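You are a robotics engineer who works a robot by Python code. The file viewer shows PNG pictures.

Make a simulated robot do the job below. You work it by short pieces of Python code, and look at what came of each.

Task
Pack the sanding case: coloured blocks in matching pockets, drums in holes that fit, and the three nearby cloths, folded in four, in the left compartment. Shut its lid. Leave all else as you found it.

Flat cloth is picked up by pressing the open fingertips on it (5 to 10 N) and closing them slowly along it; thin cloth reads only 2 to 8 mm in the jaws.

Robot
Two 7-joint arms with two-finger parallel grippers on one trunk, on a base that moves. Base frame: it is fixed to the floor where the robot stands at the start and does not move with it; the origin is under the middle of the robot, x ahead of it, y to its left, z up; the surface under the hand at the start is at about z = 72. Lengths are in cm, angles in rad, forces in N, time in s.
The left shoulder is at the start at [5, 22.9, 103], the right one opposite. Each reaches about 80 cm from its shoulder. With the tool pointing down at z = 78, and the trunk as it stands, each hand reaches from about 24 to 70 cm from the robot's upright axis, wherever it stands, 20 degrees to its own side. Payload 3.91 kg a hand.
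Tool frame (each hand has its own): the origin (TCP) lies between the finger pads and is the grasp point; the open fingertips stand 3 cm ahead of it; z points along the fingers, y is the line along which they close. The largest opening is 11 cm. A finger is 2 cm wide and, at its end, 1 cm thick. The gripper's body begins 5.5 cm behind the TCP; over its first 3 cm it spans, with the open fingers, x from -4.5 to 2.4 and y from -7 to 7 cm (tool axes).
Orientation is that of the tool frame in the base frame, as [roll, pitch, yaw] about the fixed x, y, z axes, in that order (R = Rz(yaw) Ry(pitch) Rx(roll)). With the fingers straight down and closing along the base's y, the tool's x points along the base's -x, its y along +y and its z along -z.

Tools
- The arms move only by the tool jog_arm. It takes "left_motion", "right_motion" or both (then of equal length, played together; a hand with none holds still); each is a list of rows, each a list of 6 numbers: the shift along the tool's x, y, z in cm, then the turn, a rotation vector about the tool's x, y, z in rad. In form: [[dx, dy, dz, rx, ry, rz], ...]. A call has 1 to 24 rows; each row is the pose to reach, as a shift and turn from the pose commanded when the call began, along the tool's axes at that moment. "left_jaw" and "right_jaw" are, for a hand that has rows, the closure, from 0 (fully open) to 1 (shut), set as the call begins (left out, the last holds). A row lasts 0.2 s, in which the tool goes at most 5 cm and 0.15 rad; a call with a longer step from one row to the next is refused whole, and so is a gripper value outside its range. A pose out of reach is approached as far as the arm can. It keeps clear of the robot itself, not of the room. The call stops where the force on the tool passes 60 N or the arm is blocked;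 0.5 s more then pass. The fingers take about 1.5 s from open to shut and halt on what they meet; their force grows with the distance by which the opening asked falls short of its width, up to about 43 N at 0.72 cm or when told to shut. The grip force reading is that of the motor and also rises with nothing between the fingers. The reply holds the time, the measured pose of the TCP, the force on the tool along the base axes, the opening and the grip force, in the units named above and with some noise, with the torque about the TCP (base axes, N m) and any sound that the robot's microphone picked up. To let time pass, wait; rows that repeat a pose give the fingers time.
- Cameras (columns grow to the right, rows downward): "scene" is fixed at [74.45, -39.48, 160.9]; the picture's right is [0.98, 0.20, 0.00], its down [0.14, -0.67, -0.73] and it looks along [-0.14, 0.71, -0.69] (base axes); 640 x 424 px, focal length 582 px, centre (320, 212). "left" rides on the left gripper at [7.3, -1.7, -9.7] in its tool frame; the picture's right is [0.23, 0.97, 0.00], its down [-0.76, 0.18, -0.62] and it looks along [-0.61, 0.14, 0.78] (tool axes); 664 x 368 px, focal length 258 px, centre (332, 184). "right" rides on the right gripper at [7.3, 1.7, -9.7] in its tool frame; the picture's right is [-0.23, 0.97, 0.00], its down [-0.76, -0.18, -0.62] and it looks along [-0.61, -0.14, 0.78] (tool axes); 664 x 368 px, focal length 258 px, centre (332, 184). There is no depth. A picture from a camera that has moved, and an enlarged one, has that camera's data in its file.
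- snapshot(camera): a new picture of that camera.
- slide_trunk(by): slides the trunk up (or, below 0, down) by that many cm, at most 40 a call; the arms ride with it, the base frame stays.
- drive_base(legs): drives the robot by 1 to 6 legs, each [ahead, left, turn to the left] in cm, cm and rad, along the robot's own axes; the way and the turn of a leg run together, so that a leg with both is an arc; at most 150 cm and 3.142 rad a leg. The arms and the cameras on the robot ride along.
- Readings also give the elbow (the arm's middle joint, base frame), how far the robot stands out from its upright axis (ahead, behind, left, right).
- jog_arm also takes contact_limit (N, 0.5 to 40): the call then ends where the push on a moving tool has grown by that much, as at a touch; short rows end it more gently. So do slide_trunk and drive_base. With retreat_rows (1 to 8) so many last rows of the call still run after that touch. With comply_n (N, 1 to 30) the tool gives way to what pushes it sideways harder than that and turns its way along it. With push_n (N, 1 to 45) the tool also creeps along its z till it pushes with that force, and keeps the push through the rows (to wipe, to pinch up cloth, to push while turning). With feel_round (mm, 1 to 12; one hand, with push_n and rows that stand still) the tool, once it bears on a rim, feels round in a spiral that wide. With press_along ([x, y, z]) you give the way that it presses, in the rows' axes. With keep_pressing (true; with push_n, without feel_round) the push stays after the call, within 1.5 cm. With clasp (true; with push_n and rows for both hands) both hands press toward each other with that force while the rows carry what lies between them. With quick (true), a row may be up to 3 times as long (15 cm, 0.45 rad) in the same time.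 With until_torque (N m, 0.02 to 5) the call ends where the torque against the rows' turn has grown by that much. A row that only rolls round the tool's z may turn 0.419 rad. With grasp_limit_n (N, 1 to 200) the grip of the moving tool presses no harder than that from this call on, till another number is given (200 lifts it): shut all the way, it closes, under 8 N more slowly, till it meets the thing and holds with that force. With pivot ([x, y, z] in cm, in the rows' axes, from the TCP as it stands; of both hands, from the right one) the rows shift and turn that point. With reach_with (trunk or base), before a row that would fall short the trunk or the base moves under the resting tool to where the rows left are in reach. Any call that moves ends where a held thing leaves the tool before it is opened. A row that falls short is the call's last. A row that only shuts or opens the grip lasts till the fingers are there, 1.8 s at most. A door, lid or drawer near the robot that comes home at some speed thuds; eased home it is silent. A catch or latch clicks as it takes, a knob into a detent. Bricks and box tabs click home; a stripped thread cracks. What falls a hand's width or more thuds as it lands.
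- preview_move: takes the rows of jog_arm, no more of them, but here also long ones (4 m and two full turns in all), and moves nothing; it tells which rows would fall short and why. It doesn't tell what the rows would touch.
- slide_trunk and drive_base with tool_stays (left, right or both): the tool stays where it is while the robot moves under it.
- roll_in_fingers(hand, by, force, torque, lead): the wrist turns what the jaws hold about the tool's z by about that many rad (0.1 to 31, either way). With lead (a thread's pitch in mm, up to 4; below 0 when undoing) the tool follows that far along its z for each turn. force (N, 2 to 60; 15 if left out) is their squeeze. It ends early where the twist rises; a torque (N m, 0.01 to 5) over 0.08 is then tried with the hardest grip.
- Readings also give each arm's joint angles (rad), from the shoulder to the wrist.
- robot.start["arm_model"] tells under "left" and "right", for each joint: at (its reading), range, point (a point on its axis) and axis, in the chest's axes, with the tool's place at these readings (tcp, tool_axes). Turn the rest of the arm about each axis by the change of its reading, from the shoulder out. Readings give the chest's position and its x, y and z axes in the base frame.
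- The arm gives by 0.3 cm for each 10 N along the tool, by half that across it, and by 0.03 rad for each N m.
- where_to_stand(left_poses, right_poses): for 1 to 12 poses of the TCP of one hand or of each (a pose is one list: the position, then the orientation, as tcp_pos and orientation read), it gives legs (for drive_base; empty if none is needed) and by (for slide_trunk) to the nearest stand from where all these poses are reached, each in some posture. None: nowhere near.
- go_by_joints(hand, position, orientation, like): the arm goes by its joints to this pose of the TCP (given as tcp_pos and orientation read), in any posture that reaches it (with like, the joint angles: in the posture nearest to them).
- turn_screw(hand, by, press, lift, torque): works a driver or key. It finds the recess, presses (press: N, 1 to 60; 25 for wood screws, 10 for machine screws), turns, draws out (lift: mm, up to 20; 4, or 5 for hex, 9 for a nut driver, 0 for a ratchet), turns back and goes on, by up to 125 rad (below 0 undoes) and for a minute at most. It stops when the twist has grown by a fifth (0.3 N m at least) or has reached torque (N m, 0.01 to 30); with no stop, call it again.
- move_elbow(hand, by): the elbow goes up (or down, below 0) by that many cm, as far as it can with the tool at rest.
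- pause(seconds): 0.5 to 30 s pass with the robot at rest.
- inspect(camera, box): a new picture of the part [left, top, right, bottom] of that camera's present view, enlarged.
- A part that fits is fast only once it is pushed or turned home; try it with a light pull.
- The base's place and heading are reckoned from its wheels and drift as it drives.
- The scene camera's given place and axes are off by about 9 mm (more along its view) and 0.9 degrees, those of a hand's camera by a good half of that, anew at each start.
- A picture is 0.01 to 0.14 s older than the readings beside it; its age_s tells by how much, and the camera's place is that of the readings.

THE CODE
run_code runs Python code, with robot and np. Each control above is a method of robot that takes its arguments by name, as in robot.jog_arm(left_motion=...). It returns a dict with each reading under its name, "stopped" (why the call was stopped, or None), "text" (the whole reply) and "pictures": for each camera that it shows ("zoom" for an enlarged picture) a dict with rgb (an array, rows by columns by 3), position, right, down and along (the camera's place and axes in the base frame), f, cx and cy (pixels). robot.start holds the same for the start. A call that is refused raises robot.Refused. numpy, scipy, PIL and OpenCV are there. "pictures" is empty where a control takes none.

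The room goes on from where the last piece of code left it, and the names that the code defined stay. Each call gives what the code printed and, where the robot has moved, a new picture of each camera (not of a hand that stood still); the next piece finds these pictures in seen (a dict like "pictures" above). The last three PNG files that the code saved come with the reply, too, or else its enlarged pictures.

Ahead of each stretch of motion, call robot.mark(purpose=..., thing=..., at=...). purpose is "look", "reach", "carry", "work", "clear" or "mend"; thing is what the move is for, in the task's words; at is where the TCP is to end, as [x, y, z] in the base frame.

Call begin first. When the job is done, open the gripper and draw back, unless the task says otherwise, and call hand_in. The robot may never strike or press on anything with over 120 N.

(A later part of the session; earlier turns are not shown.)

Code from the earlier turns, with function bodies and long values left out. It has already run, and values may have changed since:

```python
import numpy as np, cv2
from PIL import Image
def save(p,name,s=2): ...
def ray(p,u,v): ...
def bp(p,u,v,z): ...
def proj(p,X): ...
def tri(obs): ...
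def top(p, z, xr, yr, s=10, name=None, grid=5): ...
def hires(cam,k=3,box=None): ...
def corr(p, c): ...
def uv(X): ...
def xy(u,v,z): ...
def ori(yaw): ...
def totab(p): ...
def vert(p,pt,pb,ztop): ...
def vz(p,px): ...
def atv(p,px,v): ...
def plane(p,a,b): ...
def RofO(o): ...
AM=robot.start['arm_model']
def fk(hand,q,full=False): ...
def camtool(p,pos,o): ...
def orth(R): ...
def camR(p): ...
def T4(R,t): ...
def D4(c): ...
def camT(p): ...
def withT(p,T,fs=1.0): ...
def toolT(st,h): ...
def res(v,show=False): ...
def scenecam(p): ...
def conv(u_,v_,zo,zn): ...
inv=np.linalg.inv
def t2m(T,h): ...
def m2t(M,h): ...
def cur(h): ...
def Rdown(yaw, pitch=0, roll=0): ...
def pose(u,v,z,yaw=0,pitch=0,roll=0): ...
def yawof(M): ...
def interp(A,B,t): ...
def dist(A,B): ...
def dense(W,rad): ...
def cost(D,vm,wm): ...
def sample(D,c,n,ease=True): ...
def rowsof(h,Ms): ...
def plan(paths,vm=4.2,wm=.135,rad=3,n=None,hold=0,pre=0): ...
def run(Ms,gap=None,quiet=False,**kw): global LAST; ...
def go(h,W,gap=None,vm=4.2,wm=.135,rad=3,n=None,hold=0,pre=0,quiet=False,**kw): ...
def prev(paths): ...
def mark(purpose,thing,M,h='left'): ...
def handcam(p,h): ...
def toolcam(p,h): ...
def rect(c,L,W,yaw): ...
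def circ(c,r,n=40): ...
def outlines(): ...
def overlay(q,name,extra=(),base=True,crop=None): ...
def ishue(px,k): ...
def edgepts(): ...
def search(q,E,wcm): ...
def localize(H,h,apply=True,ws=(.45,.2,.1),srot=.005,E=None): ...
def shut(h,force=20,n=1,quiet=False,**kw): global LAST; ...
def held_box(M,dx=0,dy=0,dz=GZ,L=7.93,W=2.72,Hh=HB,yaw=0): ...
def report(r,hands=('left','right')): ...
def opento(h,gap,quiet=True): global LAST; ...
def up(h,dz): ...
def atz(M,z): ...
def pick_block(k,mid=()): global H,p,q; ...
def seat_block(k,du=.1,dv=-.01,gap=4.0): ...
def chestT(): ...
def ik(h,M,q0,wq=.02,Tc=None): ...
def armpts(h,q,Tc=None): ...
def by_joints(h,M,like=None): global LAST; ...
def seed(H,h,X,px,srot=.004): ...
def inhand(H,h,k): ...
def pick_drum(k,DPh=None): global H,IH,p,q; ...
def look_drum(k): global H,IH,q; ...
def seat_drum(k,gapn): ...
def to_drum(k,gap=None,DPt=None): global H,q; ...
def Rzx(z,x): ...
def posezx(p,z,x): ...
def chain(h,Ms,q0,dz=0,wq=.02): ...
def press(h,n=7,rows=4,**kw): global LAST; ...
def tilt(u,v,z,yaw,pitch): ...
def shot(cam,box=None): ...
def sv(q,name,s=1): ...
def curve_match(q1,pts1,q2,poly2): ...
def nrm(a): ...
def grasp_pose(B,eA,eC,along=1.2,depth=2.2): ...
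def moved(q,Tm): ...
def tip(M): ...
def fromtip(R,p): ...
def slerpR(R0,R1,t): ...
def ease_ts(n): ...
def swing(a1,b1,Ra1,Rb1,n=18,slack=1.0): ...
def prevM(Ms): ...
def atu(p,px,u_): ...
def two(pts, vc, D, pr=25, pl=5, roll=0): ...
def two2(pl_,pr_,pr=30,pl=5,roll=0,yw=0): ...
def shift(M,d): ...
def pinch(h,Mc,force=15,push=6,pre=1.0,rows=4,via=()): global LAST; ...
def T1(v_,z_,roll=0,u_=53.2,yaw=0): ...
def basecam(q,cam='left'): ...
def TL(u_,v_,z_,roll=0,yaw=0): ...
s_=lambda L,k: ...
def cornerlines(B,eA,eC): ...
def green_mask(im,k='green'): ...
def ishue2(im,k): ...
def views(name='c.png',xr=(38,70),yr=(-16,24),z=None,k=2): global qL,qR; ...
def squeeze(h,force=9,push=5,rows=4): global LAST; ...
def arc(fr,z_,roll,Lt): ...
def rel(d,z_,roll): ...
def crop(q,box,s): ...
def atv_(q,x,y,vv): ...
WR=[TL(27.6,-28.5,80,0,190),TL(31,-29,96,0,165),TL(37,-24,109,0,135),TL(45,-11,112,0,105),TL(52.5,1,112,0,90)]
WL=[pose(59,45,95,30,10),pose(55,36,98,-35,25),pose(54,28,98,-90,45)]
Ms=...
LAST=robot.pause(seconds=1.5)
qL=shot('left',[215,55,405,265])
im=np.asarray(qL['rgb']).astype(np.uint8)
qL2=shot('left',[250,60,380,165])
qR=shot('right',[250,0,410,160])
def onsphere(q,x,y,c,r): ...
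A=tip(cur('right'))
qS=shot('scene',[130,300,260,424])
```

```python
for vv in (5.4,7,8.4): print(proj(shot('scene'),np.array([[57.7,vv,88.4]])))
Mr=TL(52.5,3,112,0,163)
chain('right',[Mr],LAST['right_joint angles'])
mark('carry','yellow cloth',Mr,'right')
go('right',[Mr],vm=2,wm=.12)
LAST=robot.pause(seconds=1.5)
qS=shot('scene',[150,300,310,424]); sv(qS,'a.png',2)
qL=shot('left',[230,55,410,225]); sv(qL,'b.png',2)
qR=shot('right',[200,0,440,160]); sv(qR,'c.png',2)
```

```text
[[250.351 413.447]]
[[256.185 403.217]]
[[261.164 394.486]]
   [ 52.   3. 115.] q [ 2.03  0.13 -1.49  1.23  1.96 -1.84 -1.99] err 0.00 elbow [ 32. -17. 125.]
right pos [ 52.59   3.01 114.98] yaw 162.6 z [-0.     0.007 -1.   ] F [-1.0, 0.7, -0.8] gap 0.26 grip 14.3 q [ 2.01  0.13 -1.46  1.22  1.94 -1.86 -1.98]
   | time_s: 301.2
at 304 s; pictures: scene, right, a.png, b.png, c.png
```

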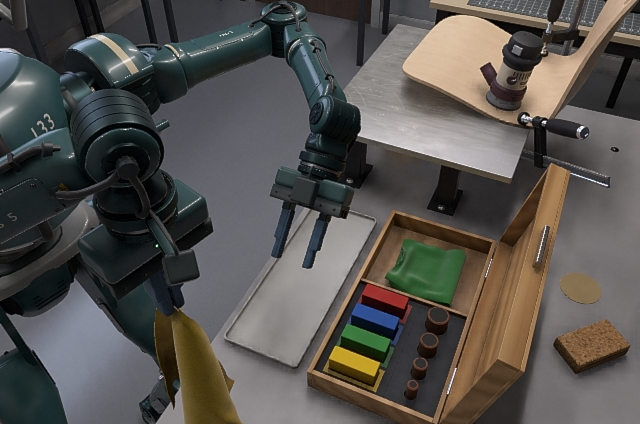

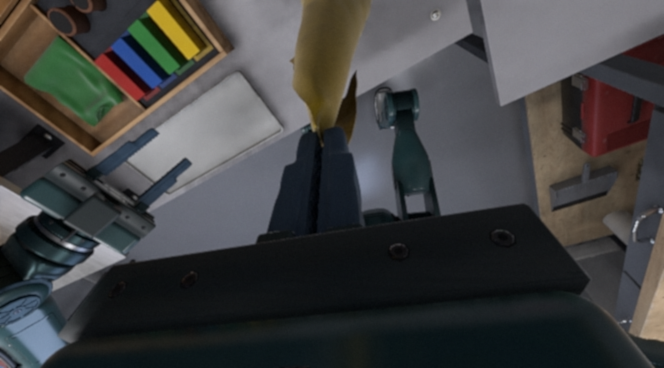

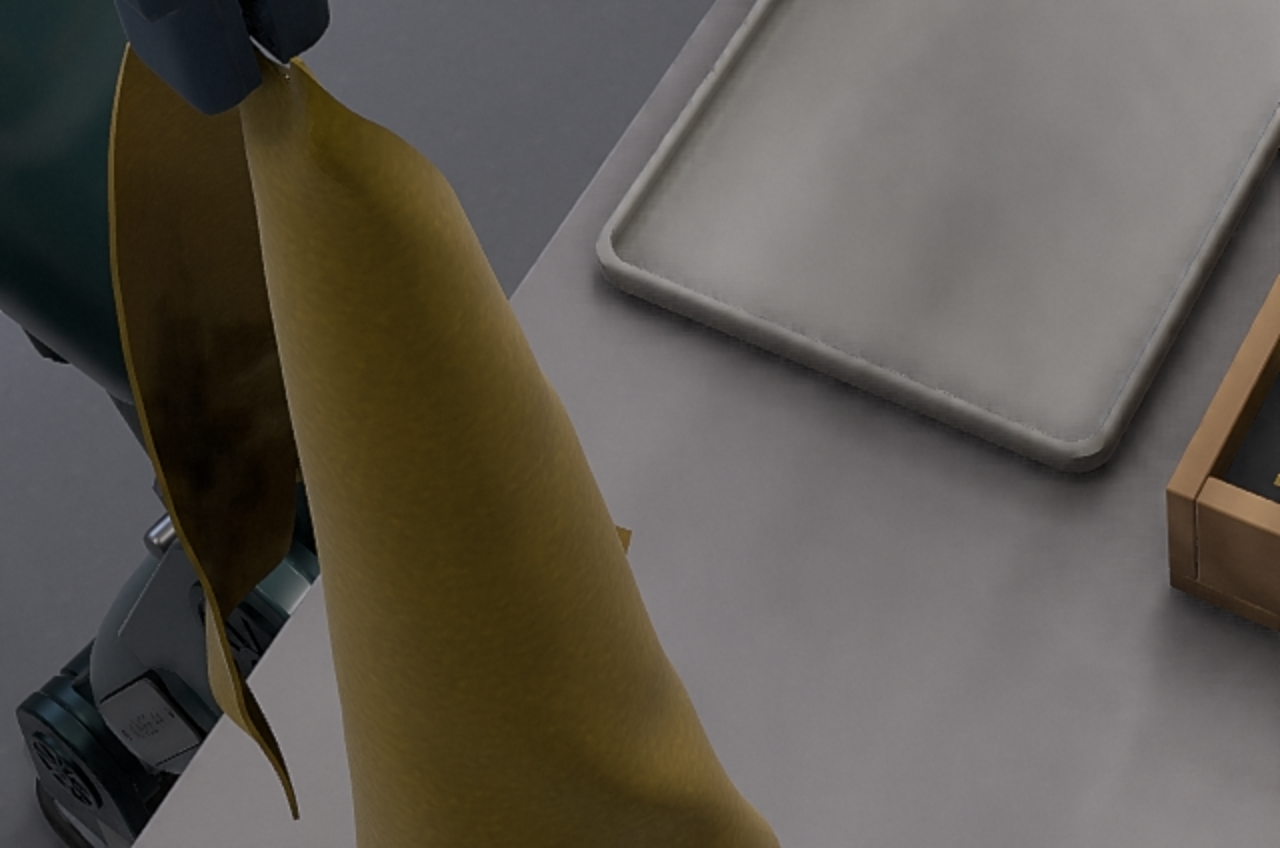

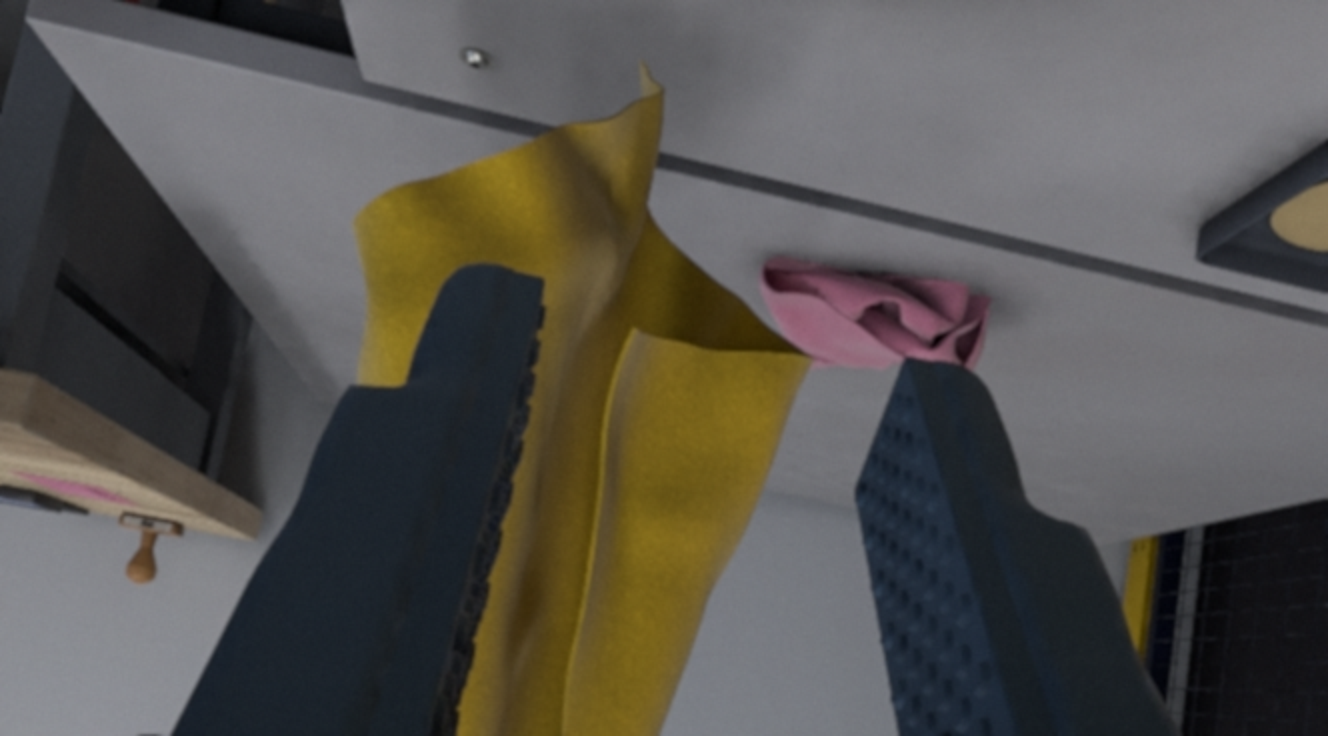

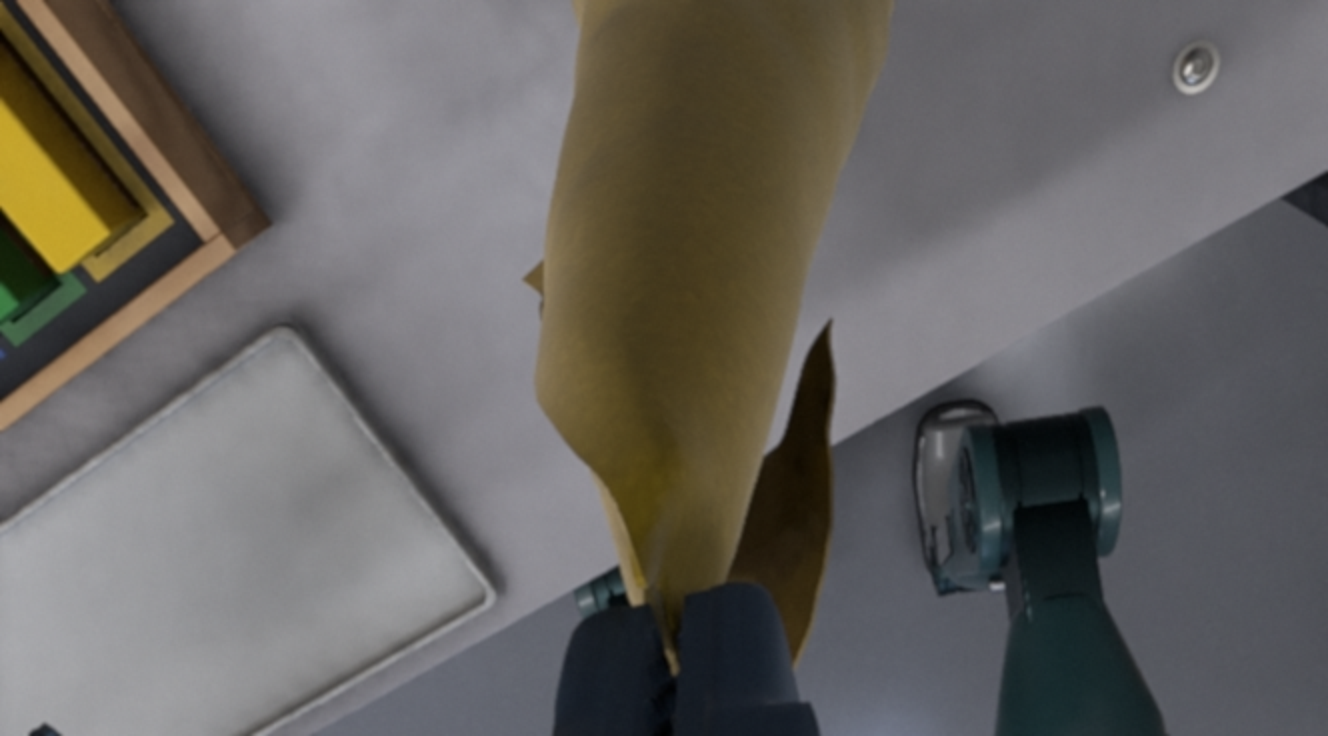

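```python
print(tri([(qL,635/2,328/2),(qR,524/2,279/2)]))
print(tri([(qL,635/2,328/2),(qS,631/2,530/2)]))
B,e_=tri([(qL,635/2,328/2),(qS,631/2,530/2),(qR,524/2,279/2)]);print(B,e_)
A=tip(cur('right'));print(np.linalg.norm(B-A))
print('B2',tri([(qS,297/2,818/2),(qR,831/2,319/2)]))
qS2=shot('scene',[208,372,248,400]); sv(qS2,'a.png',2)
qR2=shot('right',[270,35,330,85]); sv(qR2,'b.png',2)
```

```text
(array([54.07 ,  7.785, 89.678]), [0.37681251010370664, 0.376812510103718])
(array([53.342,  8.096, 89.952]), [0.3598261976201532, 0.359826197620142])
[53.745  7.889 89.955] [0.1963489003795129, 0.7328820100247908, 0.7426712761532278]
22.628184665174423
B2 (array([48.579,  1.401, 86.414]), [0.2155242727790333, 0.21552427277903247])
at 307 s; pictures: a.png, b.png
```

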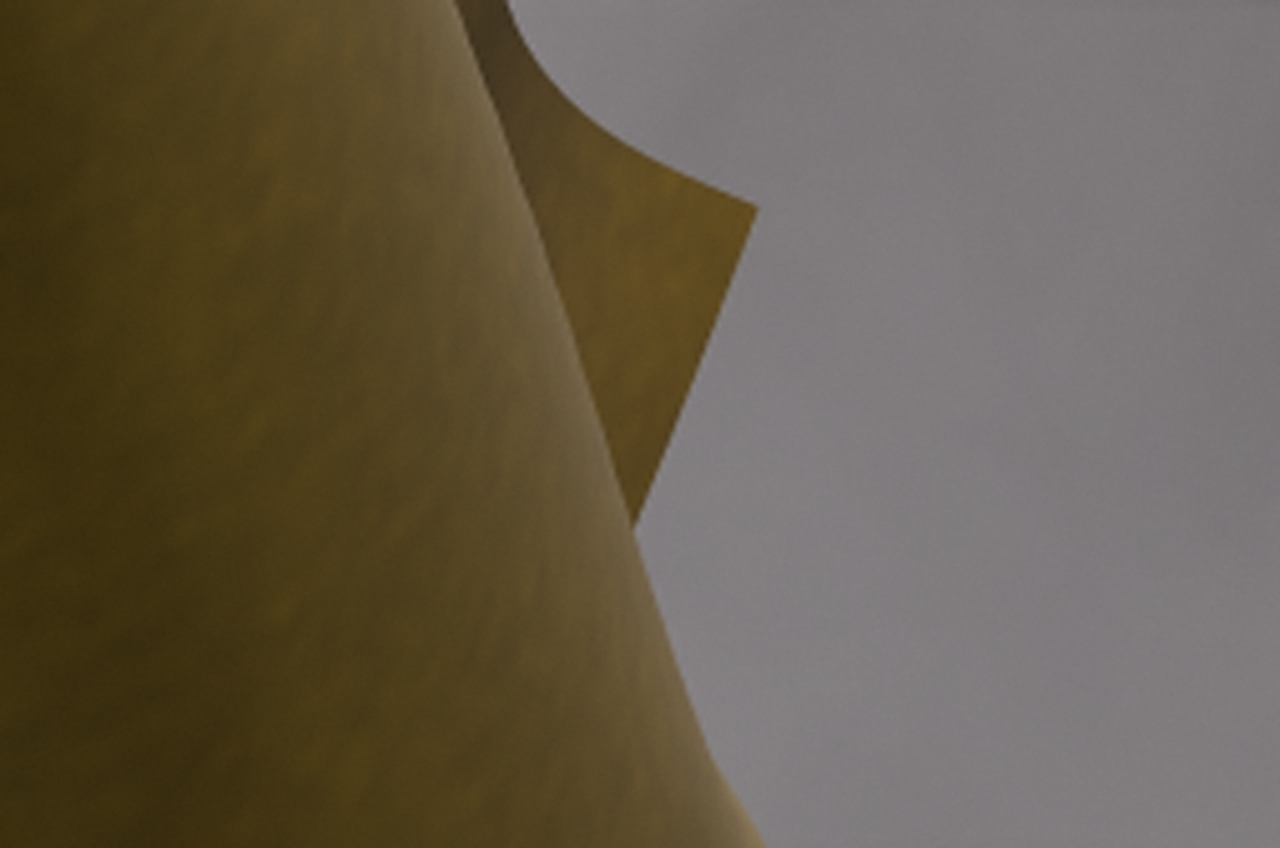

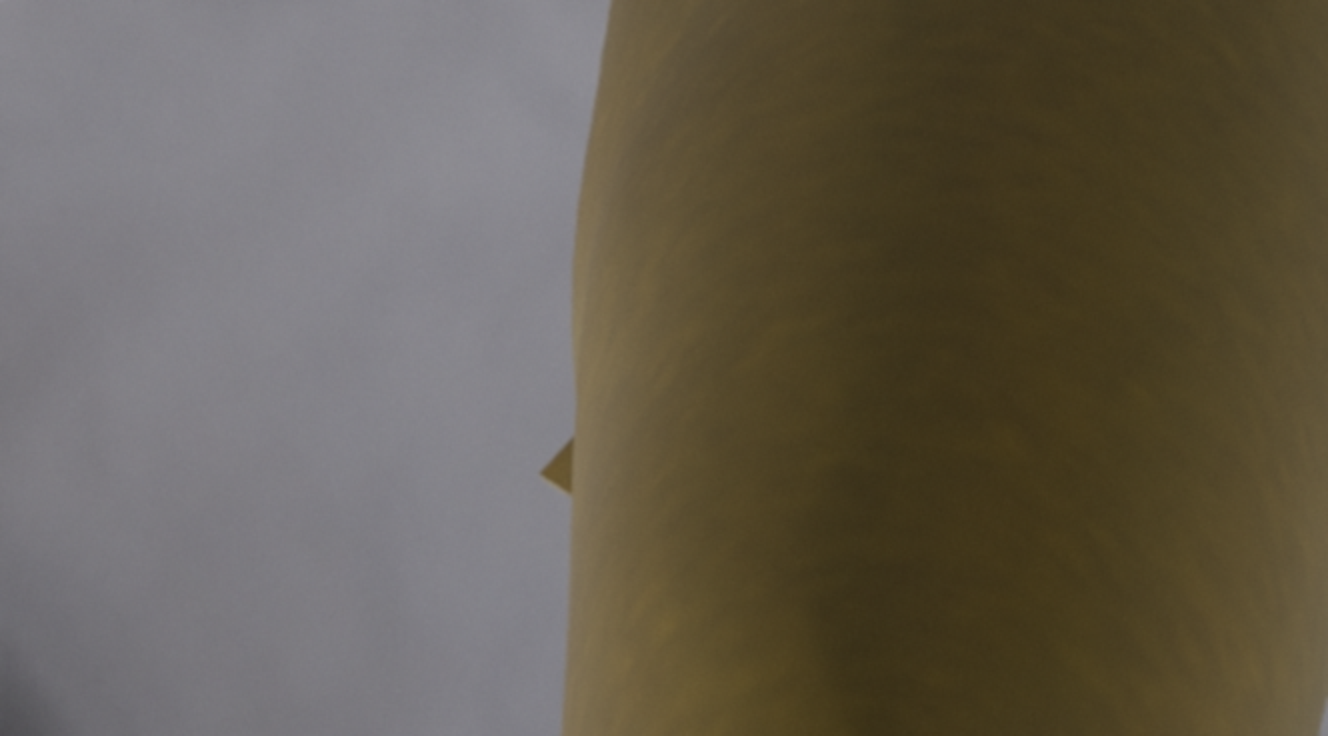

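```python
print(tri([(qL,662/2,95/2),(qR,524/2,279/2)]),tri([(qL,662/2,95/2),(qS,631/2,530/2)]))
print(tri([(qS,631/2,530/2),(qR,524/2,279/2)]))
LAST=robot.pause(seconds=1.0)
qS=shot('scene',[150,300,310,424]); sv(qS,'a.png',2)
qL=shot('left',[250,55,390,205]); sv(qL,'b.png',2)
qR=shot('right',[200,0,440,160]); sv(qR,'c.png',2)
```

```text
(array([53.48 ,  9.349, 83.611]), [0.24338677849673357, 0.2433867784967421]) (array([52.106, 10.515, 84.738]), [1.1670867348582077, 1.1670867348582032])
(array([54.847,  6.371, 94.317]), [0.2815096635276376, 0.28150966352764767])
at 311 s; pictures: scene, a.png, b.png, c.png
```

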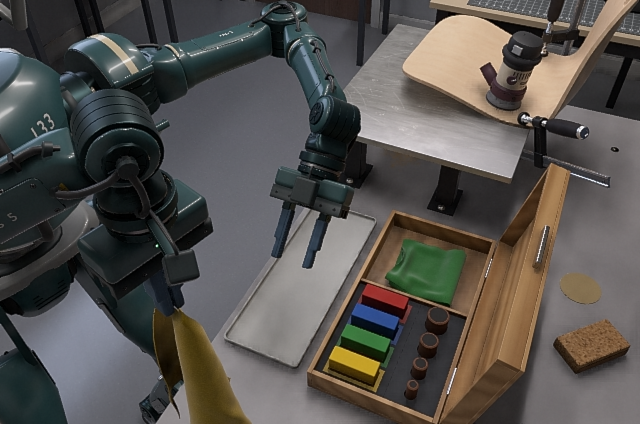

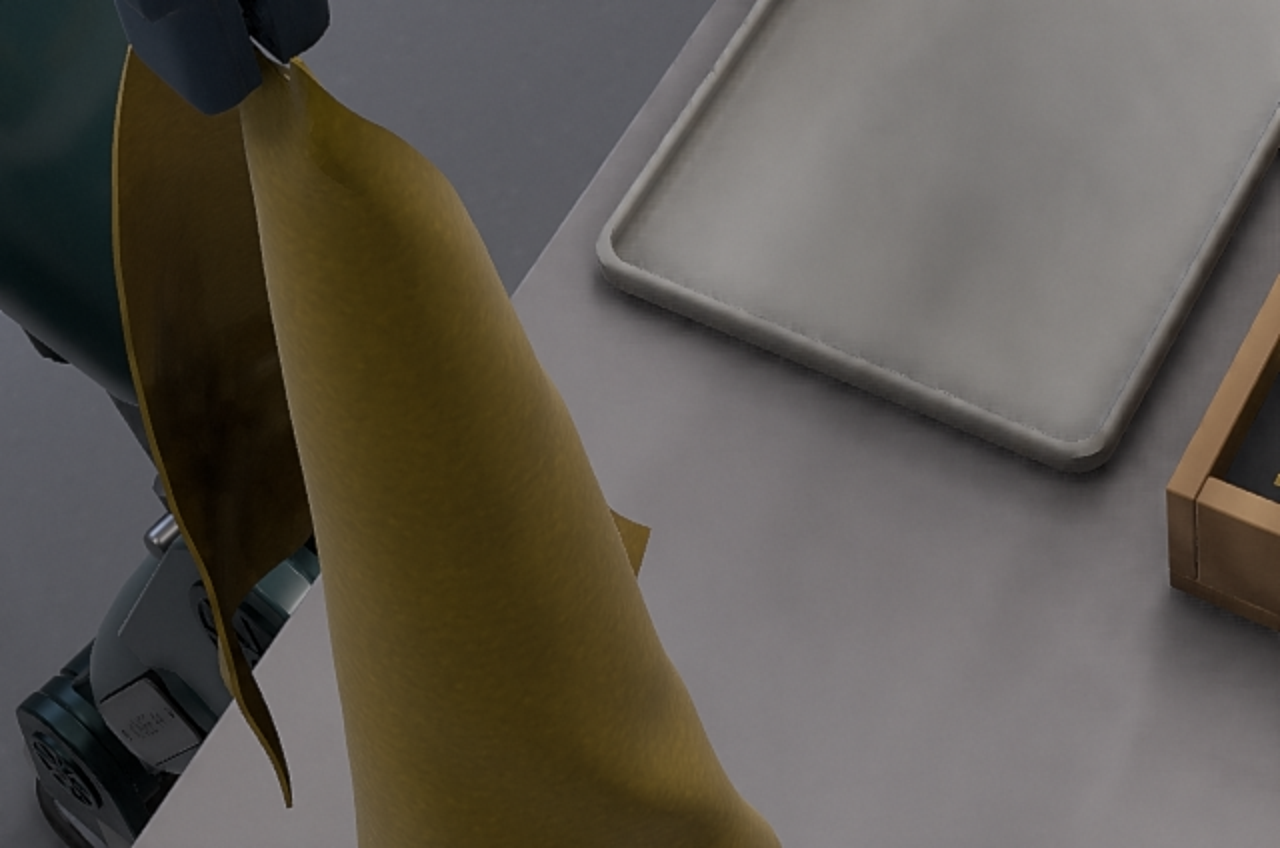

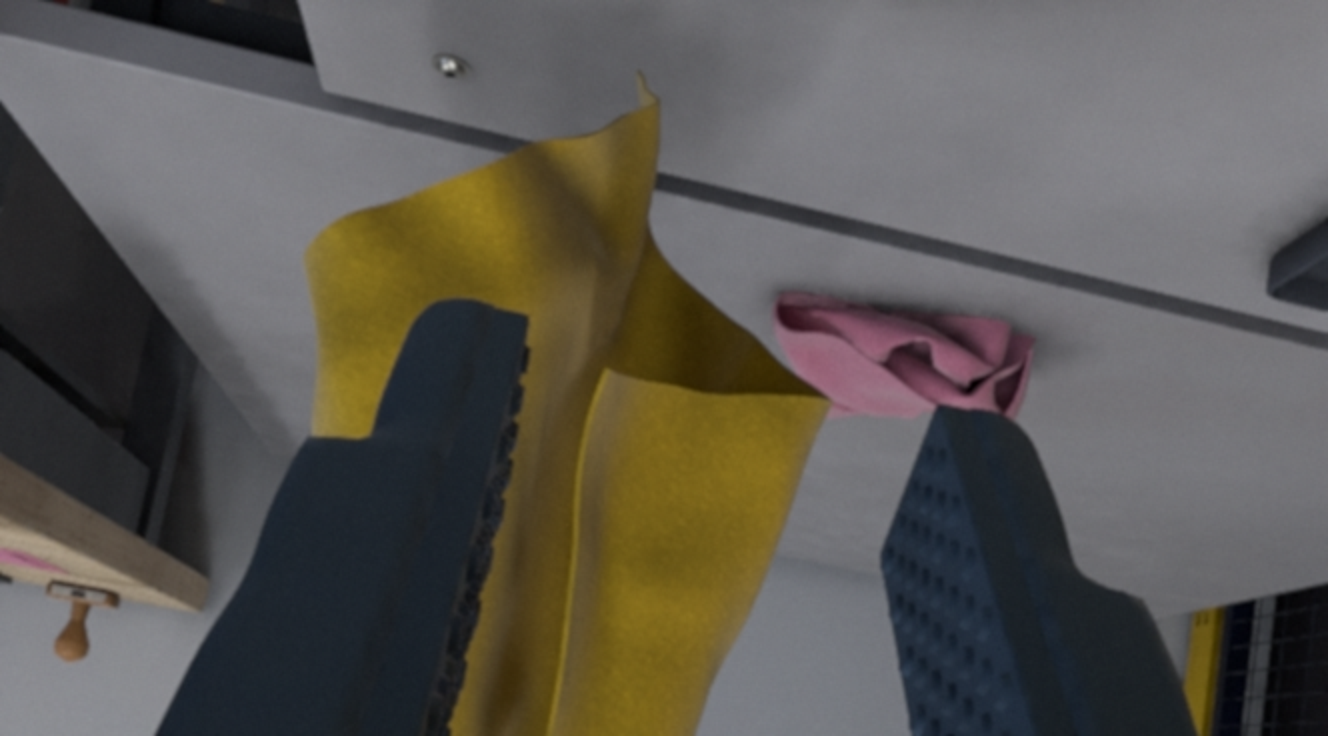

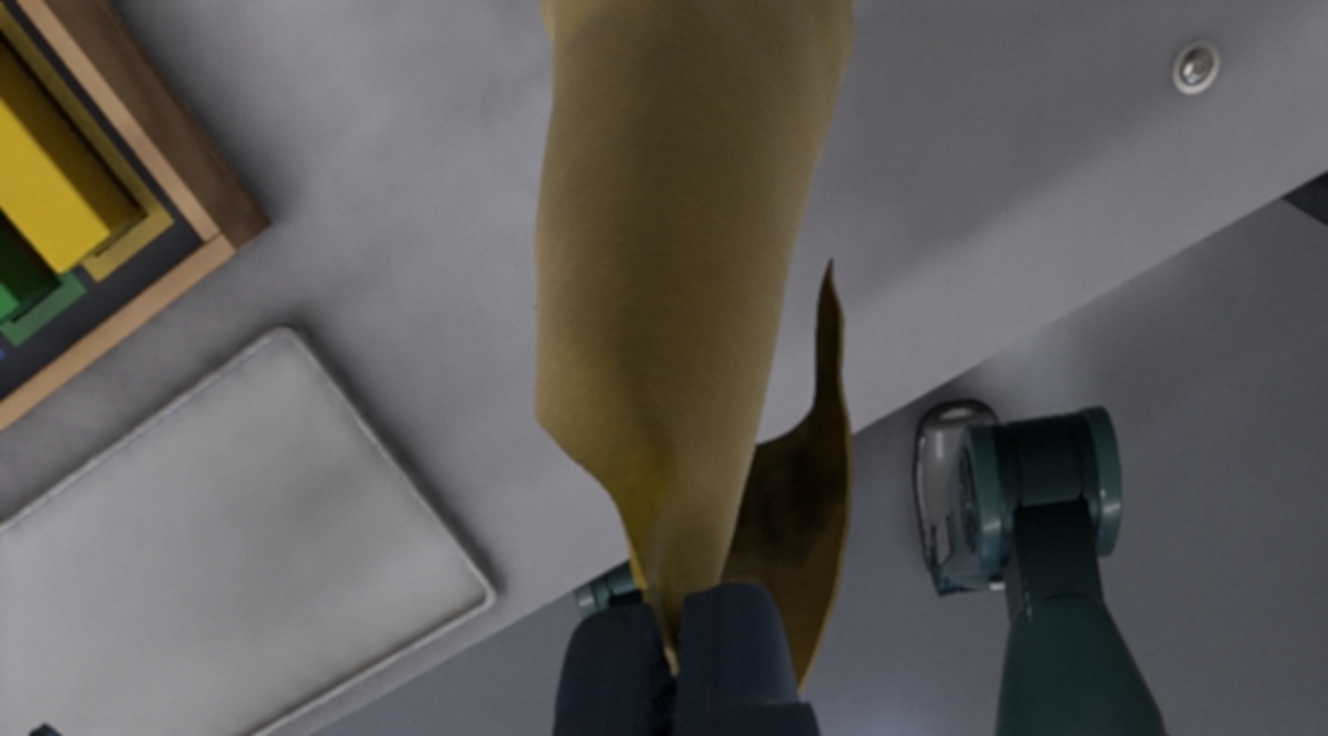

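```python
Mthen=T4(Rdown(90.2),[52.41,1.04,114.77]); Tm=cur('right')@inv(Mthen)
qS0=shot('scene',[130,300,260,424]); qS0m=withT(qS0,Tm@camT(qS0),qS0['f']/qS0['f'] if False else 1.0)
print(qS0['f'],qS0m['f'])
edge0=s_([(315,205),(320,290),(365,350),(410,405),(500,495),(580,575),(690,690),(750,775),(820,848)],2)
curve_match(qS0m,edge0[3:],qL,s_([(606,368),(585,420),(577,480),(570,580),(560,660),(548,736)],2))
for p_ in s_([(606,368),(577,480),(548,736)],2): print([onsphere(qL,*p_,A,r_) for r_ in (22.5,23.5)])
print('B2 edges')
print(tri([(qS,289/2,806/2),(qR,831/2,259/2)]))
curve_match(qR,s_([(843,330),(845,400),(852,460),(845,540),(825,630),(803,690)],2),qS,s_([(289,806),(280,765),(245,690),(228,635),(185,535),(150,440),(120,300),(114,180),(130,50)],2))
curve_match(qR,s_([(818,310),(815,400),(795,430),(758,445)],2),qS,s_([(289,806),(262,755),(232,700),(219,660),(228,630),(250,590),(310,540)],2))
```

```text
1984.5482243765305 1984.5482243765305
(205.0, 202.5) [274. 368.] [51.9 -0.2 99.7] 1.85
(250.0, 247.5) [274. 368.] [52.4  1.6 99.4] 1.16
(290.0, 287.5) [274. 368.] [52.9  3.2 99.1] 0.54
(345.0, 345.0) [279. 339.] [53.3  5.1 97.4] 0.01
(375.0, 387.5) [286. 273.] [53.1  5.6 93.9] 0.0
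(410.0, 424.0) [293. 209.] [52.8  6.5 90.8] 0.0
[None, [array([52.9, 15.7, 92.3]), array([53.2,  3.9, 88.5])]]
[[array([52.7, 17.5, 94.8]), array([53. , -2.9, 90.3])], [array([52.7, 19.5, 95.3]), array([53. , -4.9, 89.9])]]
[[array([52.9, 21.4, 99.2]), array([ 53.9, -15. ,  98.5])], [array([52.9, 22.7, 99.2]), array([ 53.9, -16.2,  98.5])]]
B2 edges
(array([50.719,  0.186, 90.997]), [0.24016969581908226, 0.24016969581907086])
(421.5, 165.0) [129. 358.] [49.6  0.8 92.5] 0.0
(422.5, 200.0) [107. 302.] [48.9  1.3 95.2] 0.0
(426.0, 230.0) [ 88. 254.] [48.5  1.5 97.8] 0.01
(422.5, 270.0) [ 71. 201.] [47.7  2.3 99.7] 0.0
(412.5, 315.0) [ 59. 140.] [ 46.9   3.4 101.6] 0.0
(401.5, 345.0) [57. 98.] [ 46.4   4.2 102.8] 0.01
(409.0, 155.0) [152. 273.] [ 52.6   0.5 101.3] 0.0
(407.5, 200.0) [120. 358.] [46.5  2.8 86.4] 0.0
(397.5, 215.0) [127. 293.] [47.9  3.1 92.2] 0.0
(379.0, 222.5) [143. 399.] [40.1  8.2 67.8] 0.0
at 311 s; pictures: 835_zoom.png
```

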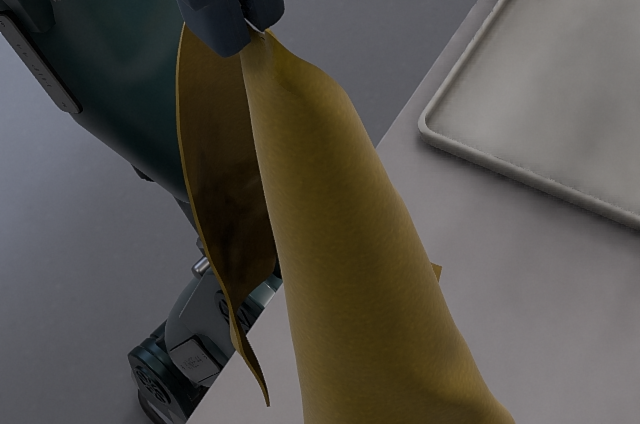

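```python
def rayd(q,x,y):
    d=np.array(q['along'])+np.array(q['right'])*(x-q['cx'])/q['f']+np.array(q['down'])*(y-q['cy'])/q['f'];return nrm(d)
def edgedir(obs):
    N=[nrm(np.cross(rayd(q,*a),rayd(q,*b))) for q,a,b in obs]
    u_,sv_,vt=np.linalg.svd(np.array(N));d=vt[-1]
    q,a,b=obs[0]
    if d@(rayd(q,*b)-rayd(q,*a))<0: d=-d
    return np.round(d,2),np.round(sv_,2)
h2=lambda x,y:(x/2,y/2)
Ll=(qL,h2(606,368),h2(690,389)); Lu=(qL,h2(606,368),h2(585,420))
S1=(qS2,h2(758,207),h2(633,527)); S2=(qS2,h2(758,207),h2(610,135))
R1_=(qR2,h2(541,472),h2(574,437)); R2_=(qR2,h2(541,472),h2(571,494))
print('lower',edgedir([Ll,S1]),edgedir([Ll,R1_]),edgedir([Ll,S1,R1_]))
print('upper',edgedir([Lu,S2]),edgedir([Lu,R2_]),edgedir([Lu,S2,R2_]))
print('swap',edgedir([Ll,S2]),edgedir([Lu,S1]))
print(tri([(qL,606/2,368/2),(qS,651/2,528/2)]))
```

```text
lower (array([ 0.09, -0.95, -0.3 ]), array([1.17, 0.8 ])) (array([ 0.17, -0.94, -0.29]), array([1.08, 0.91])) (array([ 0.13, -0.95, -0.29]), array([1.45, 0.94, 0.05]))
upper (array([-0.2 , -0.38,  0.9 ]), array([1.04, 0.96])) (array([-0.2 , -0.37,  0.91]), array([1.16, 0.81])) (array([-0.2 , -0.38,  0.9 ]), array([1.4 , 1.03, 0.01]))
swap (array([ 1.  , -0.05,  0.02]), array([1.05, 0.95])) (array([-0.04,  0.91,  0.42]), array([1.36, 0.38]))
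(array([53.163,  8.329, 89.895]), [0.10731333760295057, 0.10731333760294902])
at 311 s; pictures: none, as the robot has not moved
```

```python
B=np.array([53.2,8.3,89.9]); eA=nrm(np.array([-.15,-.34,.92])); eC=nrm(np.array([.24,-.93,-.29]))
Mg=grasp_pose(B,eA,eC,along=1.2,depth=2.0); print(np.round(Mg,2))
Mpre=T4(Mg[:3,:3],Mg[:3,3]-Mg[:3,2]*4.6)
chain('left',[Mpre,Mg],LAST['left_joint angles'])
mark('reach','yellow cloth',Mg,'left')
go('left',[Mpre],gap=2.8,vm=2.6,wm=.11)
LAST=robot.pause(seconds=1.0)
qL_old=qL
qL=shot('left',[230,40,430,220]); 
def ov(q,name,extra,s=2):
    im=cv2.resize(np.asarray(q['rgb']).astype(np.uint8),None,fx=s,fy=s,interpolation=cv2.INTER_CUBIC)
    for o in extra: cv2.polylines(im,[np.round(proj(q,np.asarray(o))*s*8).astype(np.int32)],False,(255,0,255),1,cv2.LINE_AA,3)
    Image.fromarray(im).save(name)
ov(qL,'b.png',cornerlines(B,eA,eC))
qS=shot('scene',[170,320,310,424]); ov(qS,'a.png',cornerlines(B,eA,eC))
```

```text
[[ 0.15  0.96  0.24 52.78]
 [ 0.33  0.18 -0.93  8.83]
 [-0.93  0.22 -0.29 91.31]
 [ 0.    0.    0.    1.  ]]
   [52. 13. 93.] q [ 0.77  1.12 -1.15  2.21  1.11 -0.24 -0.22] err 0.00 elbow [ 39.  59. 101.]
   [53.  9. 91.] q [ 0.74  0.94 -1.11  2.11  0.98 -0.32 -0.15] err 0.00 elbow [40. 55. 97.]
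left pos [51.74 13.11 92.54] yaw -79.3 z [ 0.242 -0.925 -0.292] F [-1.5, -0.7, -0.7] gap 2.83 grip 0.1 q [ 1.01  1.15 -1.43  2.2   0.83 -0.15  0.12]
   | time_s: 313.1
at 315 s; pictures: scene, left, b.png, a.png
```

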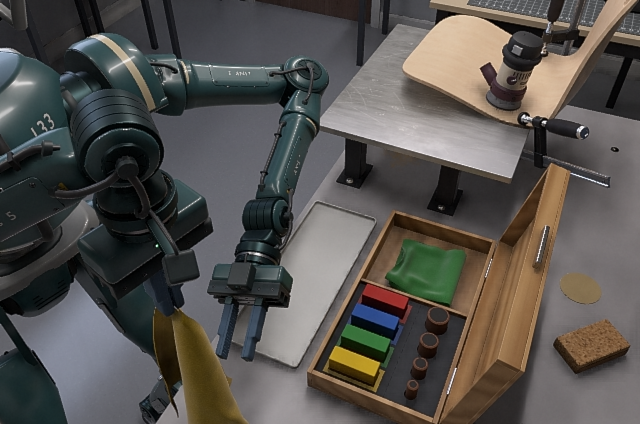

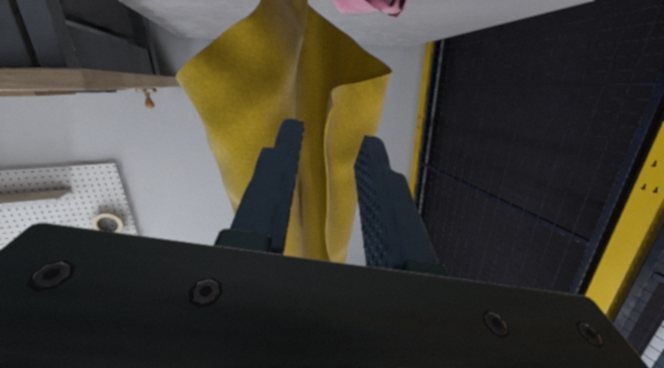

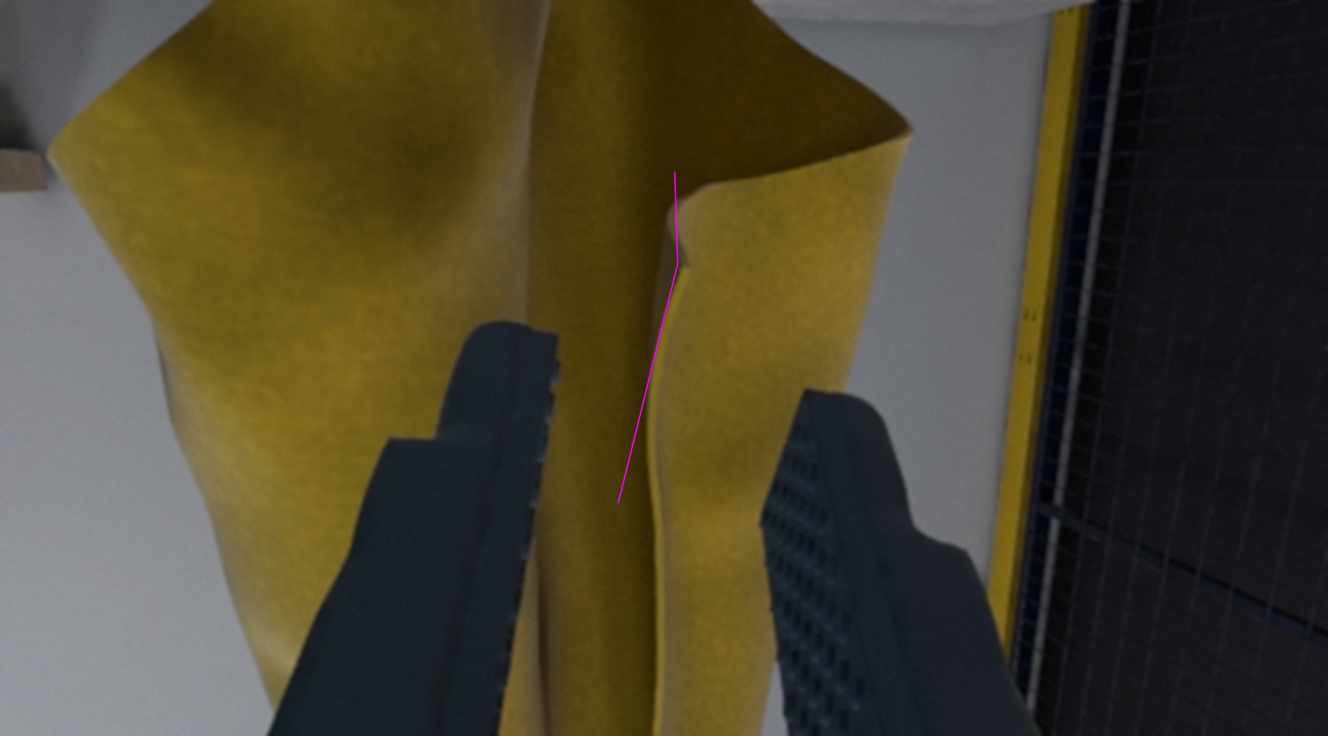

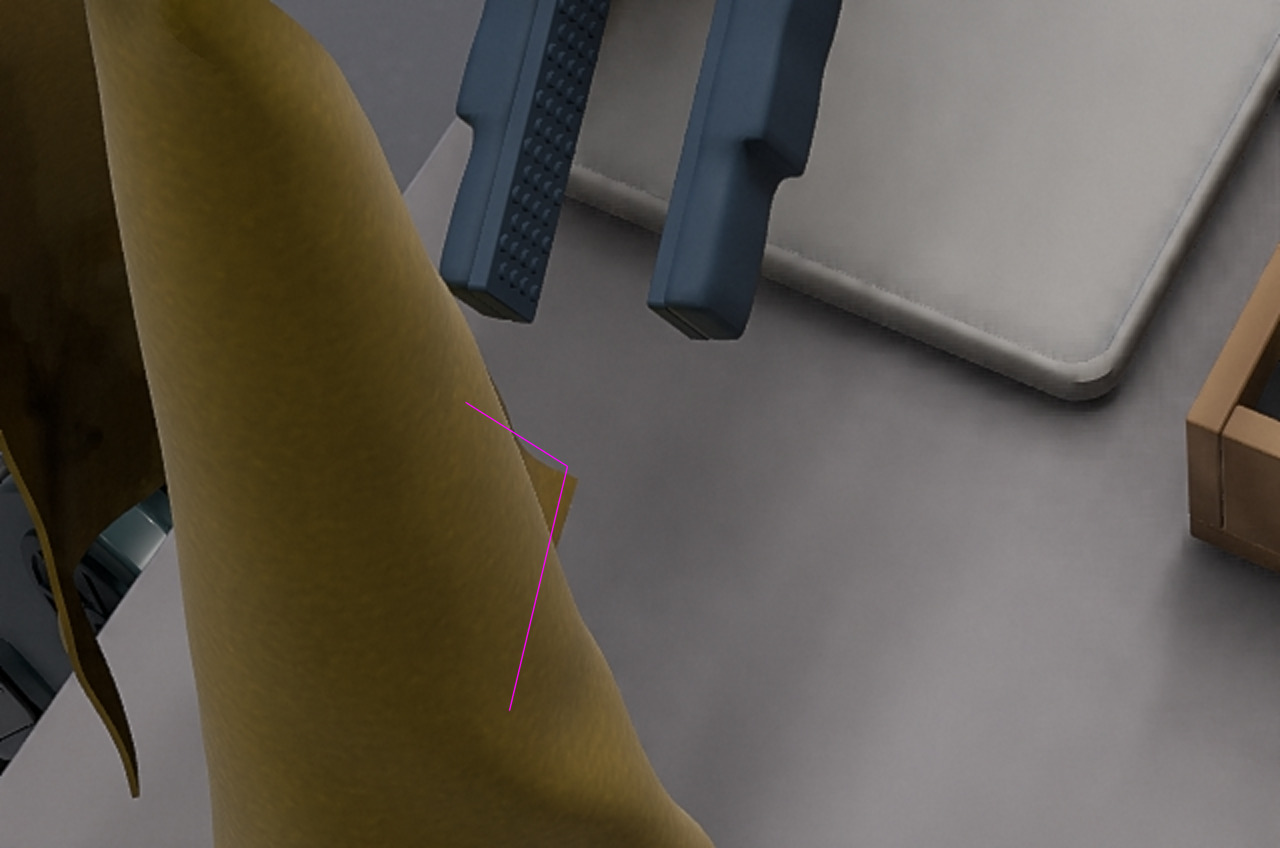

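```python
B2_,e_=tri([(qL,688/2,266/2),(qS,577/2,479/2)]);print(B2_,e_)
Mg=grasp_pose(B2_,eA,eC,along=1.15,depth=2.15)
go('left',[Mg],vm=1.6,wm=.1)
qL=shot('left',[230,40,430,220]); ov(qL,'a.png',cornerlines(B2_,eA,eC))
shut('left',16)
qL=shot('left',[230,40,430,220]); sv(qL,'b.png',2)
```

```text
[53.447  8.132 89.945] [0.04801358459390218, 0.04801358459389894]
left pos [53.06  8.52 91.23] yaw -79.9 z [ 0.234 -0.927 -0.292] F [-1.4, -0.8, -1.2] gap 2.83 grip 0.1 q [ 0.97  0.97 -1.38  2.09  0.77 -0.22  0.14]
   | time_s: 315.8
left pos [53.06  8.55 91.26] yaw -79.7 z [ 0.236 -0.927 -0.292] F [-1.4, -0.5, -1.1] gap 0.18 grip 30.4 q [ 0.97  0.97 -1.38  2.09  0.77 -0.22  0.14]
   | time_s: 318.3
at 318 s; pictures: scene, left, a.png, b.png
```

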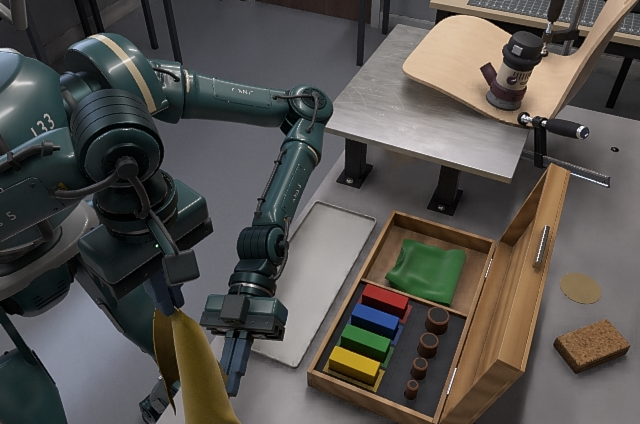

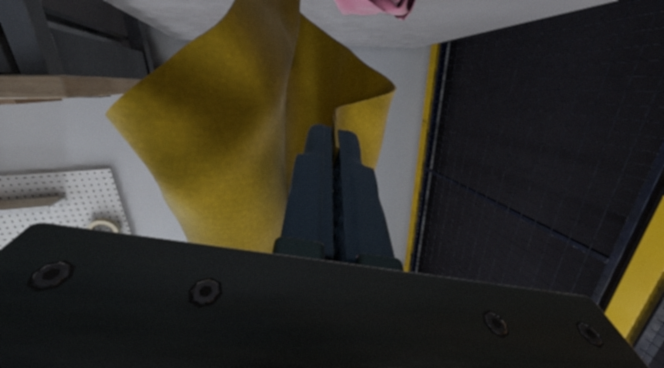

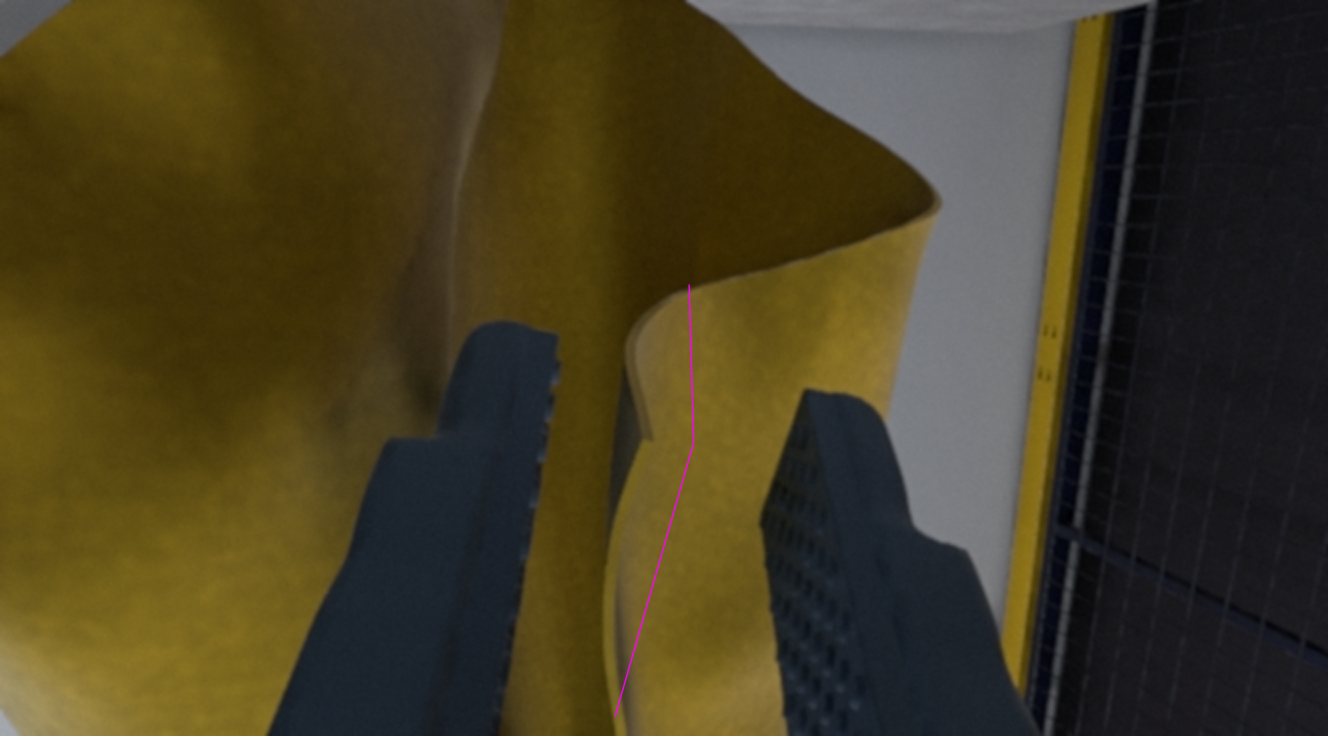

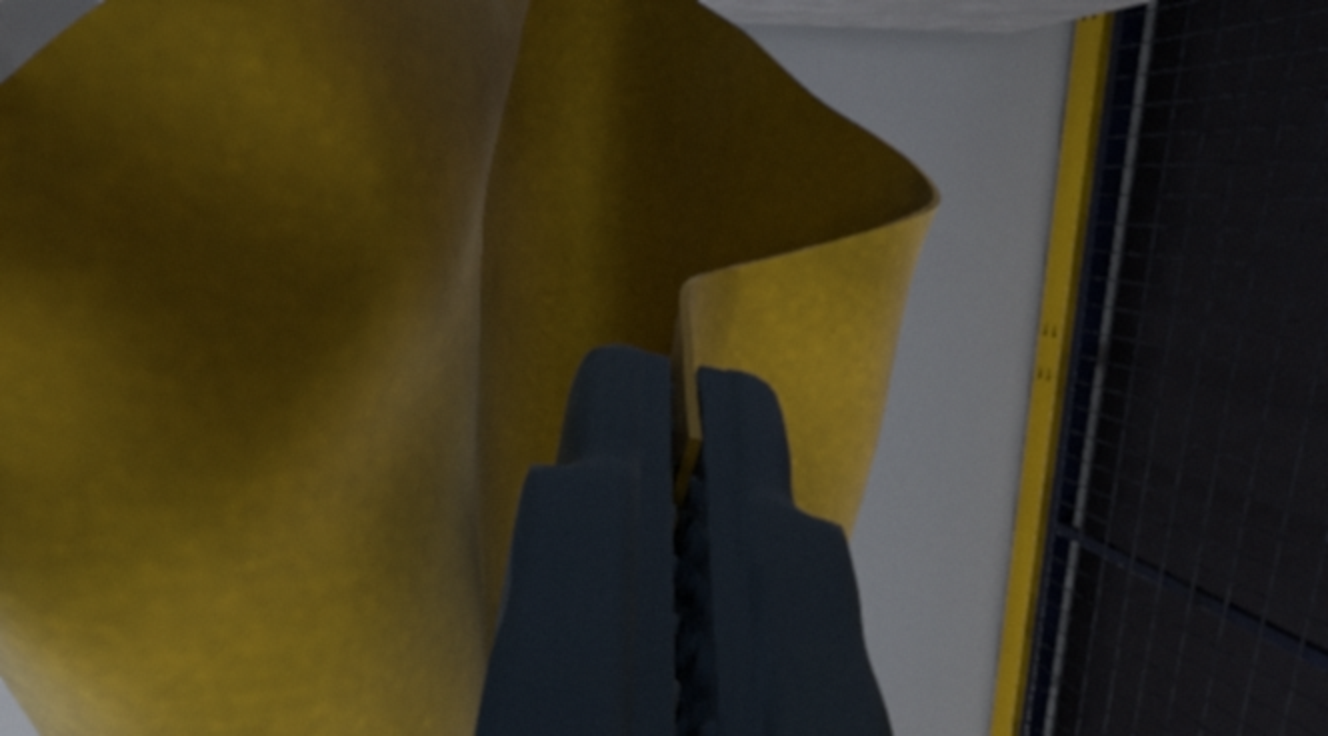

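```python
print(np.linalg.norm(tip(cur('left'))-tip(cur('right'))))
Rl=Rdown(-90,5)
for Rr in (Rdown(180,-35,-35),Rdown(200,-35,-25),Rdown(215,-35,-15)):
    print('z',np.round(Rr[:,2],2),'x',np.round(Rr[:,0],2))
    chain('right',[fromtip(Rr,p_) for p_ in ([60,-7.1,101],[55,-7.1,95.4],[43.5,-7.1,85.5],[47,-7.1,83],[54,-7.1,74])],LAST['right_joint angles'])
print(AM['right'][6]['range'] if 'right' in AM and isinstance(AM['right'],list) else '')
```

```text
21.827124614646287
z [ 0.47  0.57 -0.67] x [ 0.82 -0.    0.57]
   [ 59.  -9. 103.] q [ 1.47  0.74 -1.28  1.61  1.8  -1.01 -2.86] err 0.00 elbow [ 23. -33. 109.]
   [54. -9. 97.] q [ 1.35  0.89 -1.33  1.84  1.72 -0.88 -2.81] err 0.00 elbow [ 18. -35. 107.]
   [42. -9. 88.] q [ 1.11  1.19 -1.46  2.19  1.48 -0.6  -2.77] err 0.00 elbow [  9. -37. 106.]
   [46. -9. 85.] q [ 1.09  1.07 -1.47  2.04  1.5  -0.58 -2.83] err 0.00 elbow [ 12. -37. 104.]
   [53. -9. 76.] q [ 1.09  0.8  -1.63  1.65  1.57 -0.43 -2.98] err 0.96 elbow [ 19. -33. 101.]
z [ 0.34  0.57 -0.74] x [0.77 0.28 0.57]
   [ 59.  -9. 103.] q [ 1.28  0.58 -0.92  1.55  1.57 -1.38 -2.98] err 2.09 elbow [ 26. -30. 105.]
   [54. -9. 98.] q [ 1.14  0.73 -0.97  1.77  1.57 -1.26 -2.98] err 1.43 elbow [ 21. -32. 102.]
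   [42. -9. 88.] q [ 1.33  1.12 -1.62  2.15  1.57 -0.72 -2.98] err 0.90 elbow [ 12. -37. 107.]
   [46. -9. 85.] q [ 1.41  1.   -1.77  2.02  1.57 -0.62 -2.98] err 1.39 elbow [ 15. -36. 108.]
   [53. -9. 76.] q [ 1.42  0.71 -2.03  1.67  1.57 -0.35 -2.98] err 2.99 elbow [ 23. -32. 107.]
z [ 0.31  0.53 -0.79] x [0.67 0.47 0.57]
   [ 59.  -9. 103.] q [ 1.43  0.62 -1.14  1.62  1.57 -1.3  -2.98] err 4.64 elbow [ 26. -31. 108.]
   [54. -9. 98.] q [ 1.39  0.77 -1.27  1.83  1.57 -1.15 -2.98] err 3.63 elbow [ 22. -33. 108.]
   [43. -9. 88.] q [ 1.94  0.95 -2.31  2.18  1.57 -0.46 -2.98] err 1.80 elbow [ 16. -36. 117.]
   [46. -9. 85.] q [ 1.86  0.83 -2.31  2.05  1.57 -0.38 -2.98] err 2.18 elbow [ 19. -34. 116.]
   [53. -9. 76.] q [ 1.67  0.55 -2.39  1.69  1.57 -0.16 -2.98] err 3.34 elbow [ 27. -30. 112.]
at 318 s; pictures: none, as the robot has not moved
```

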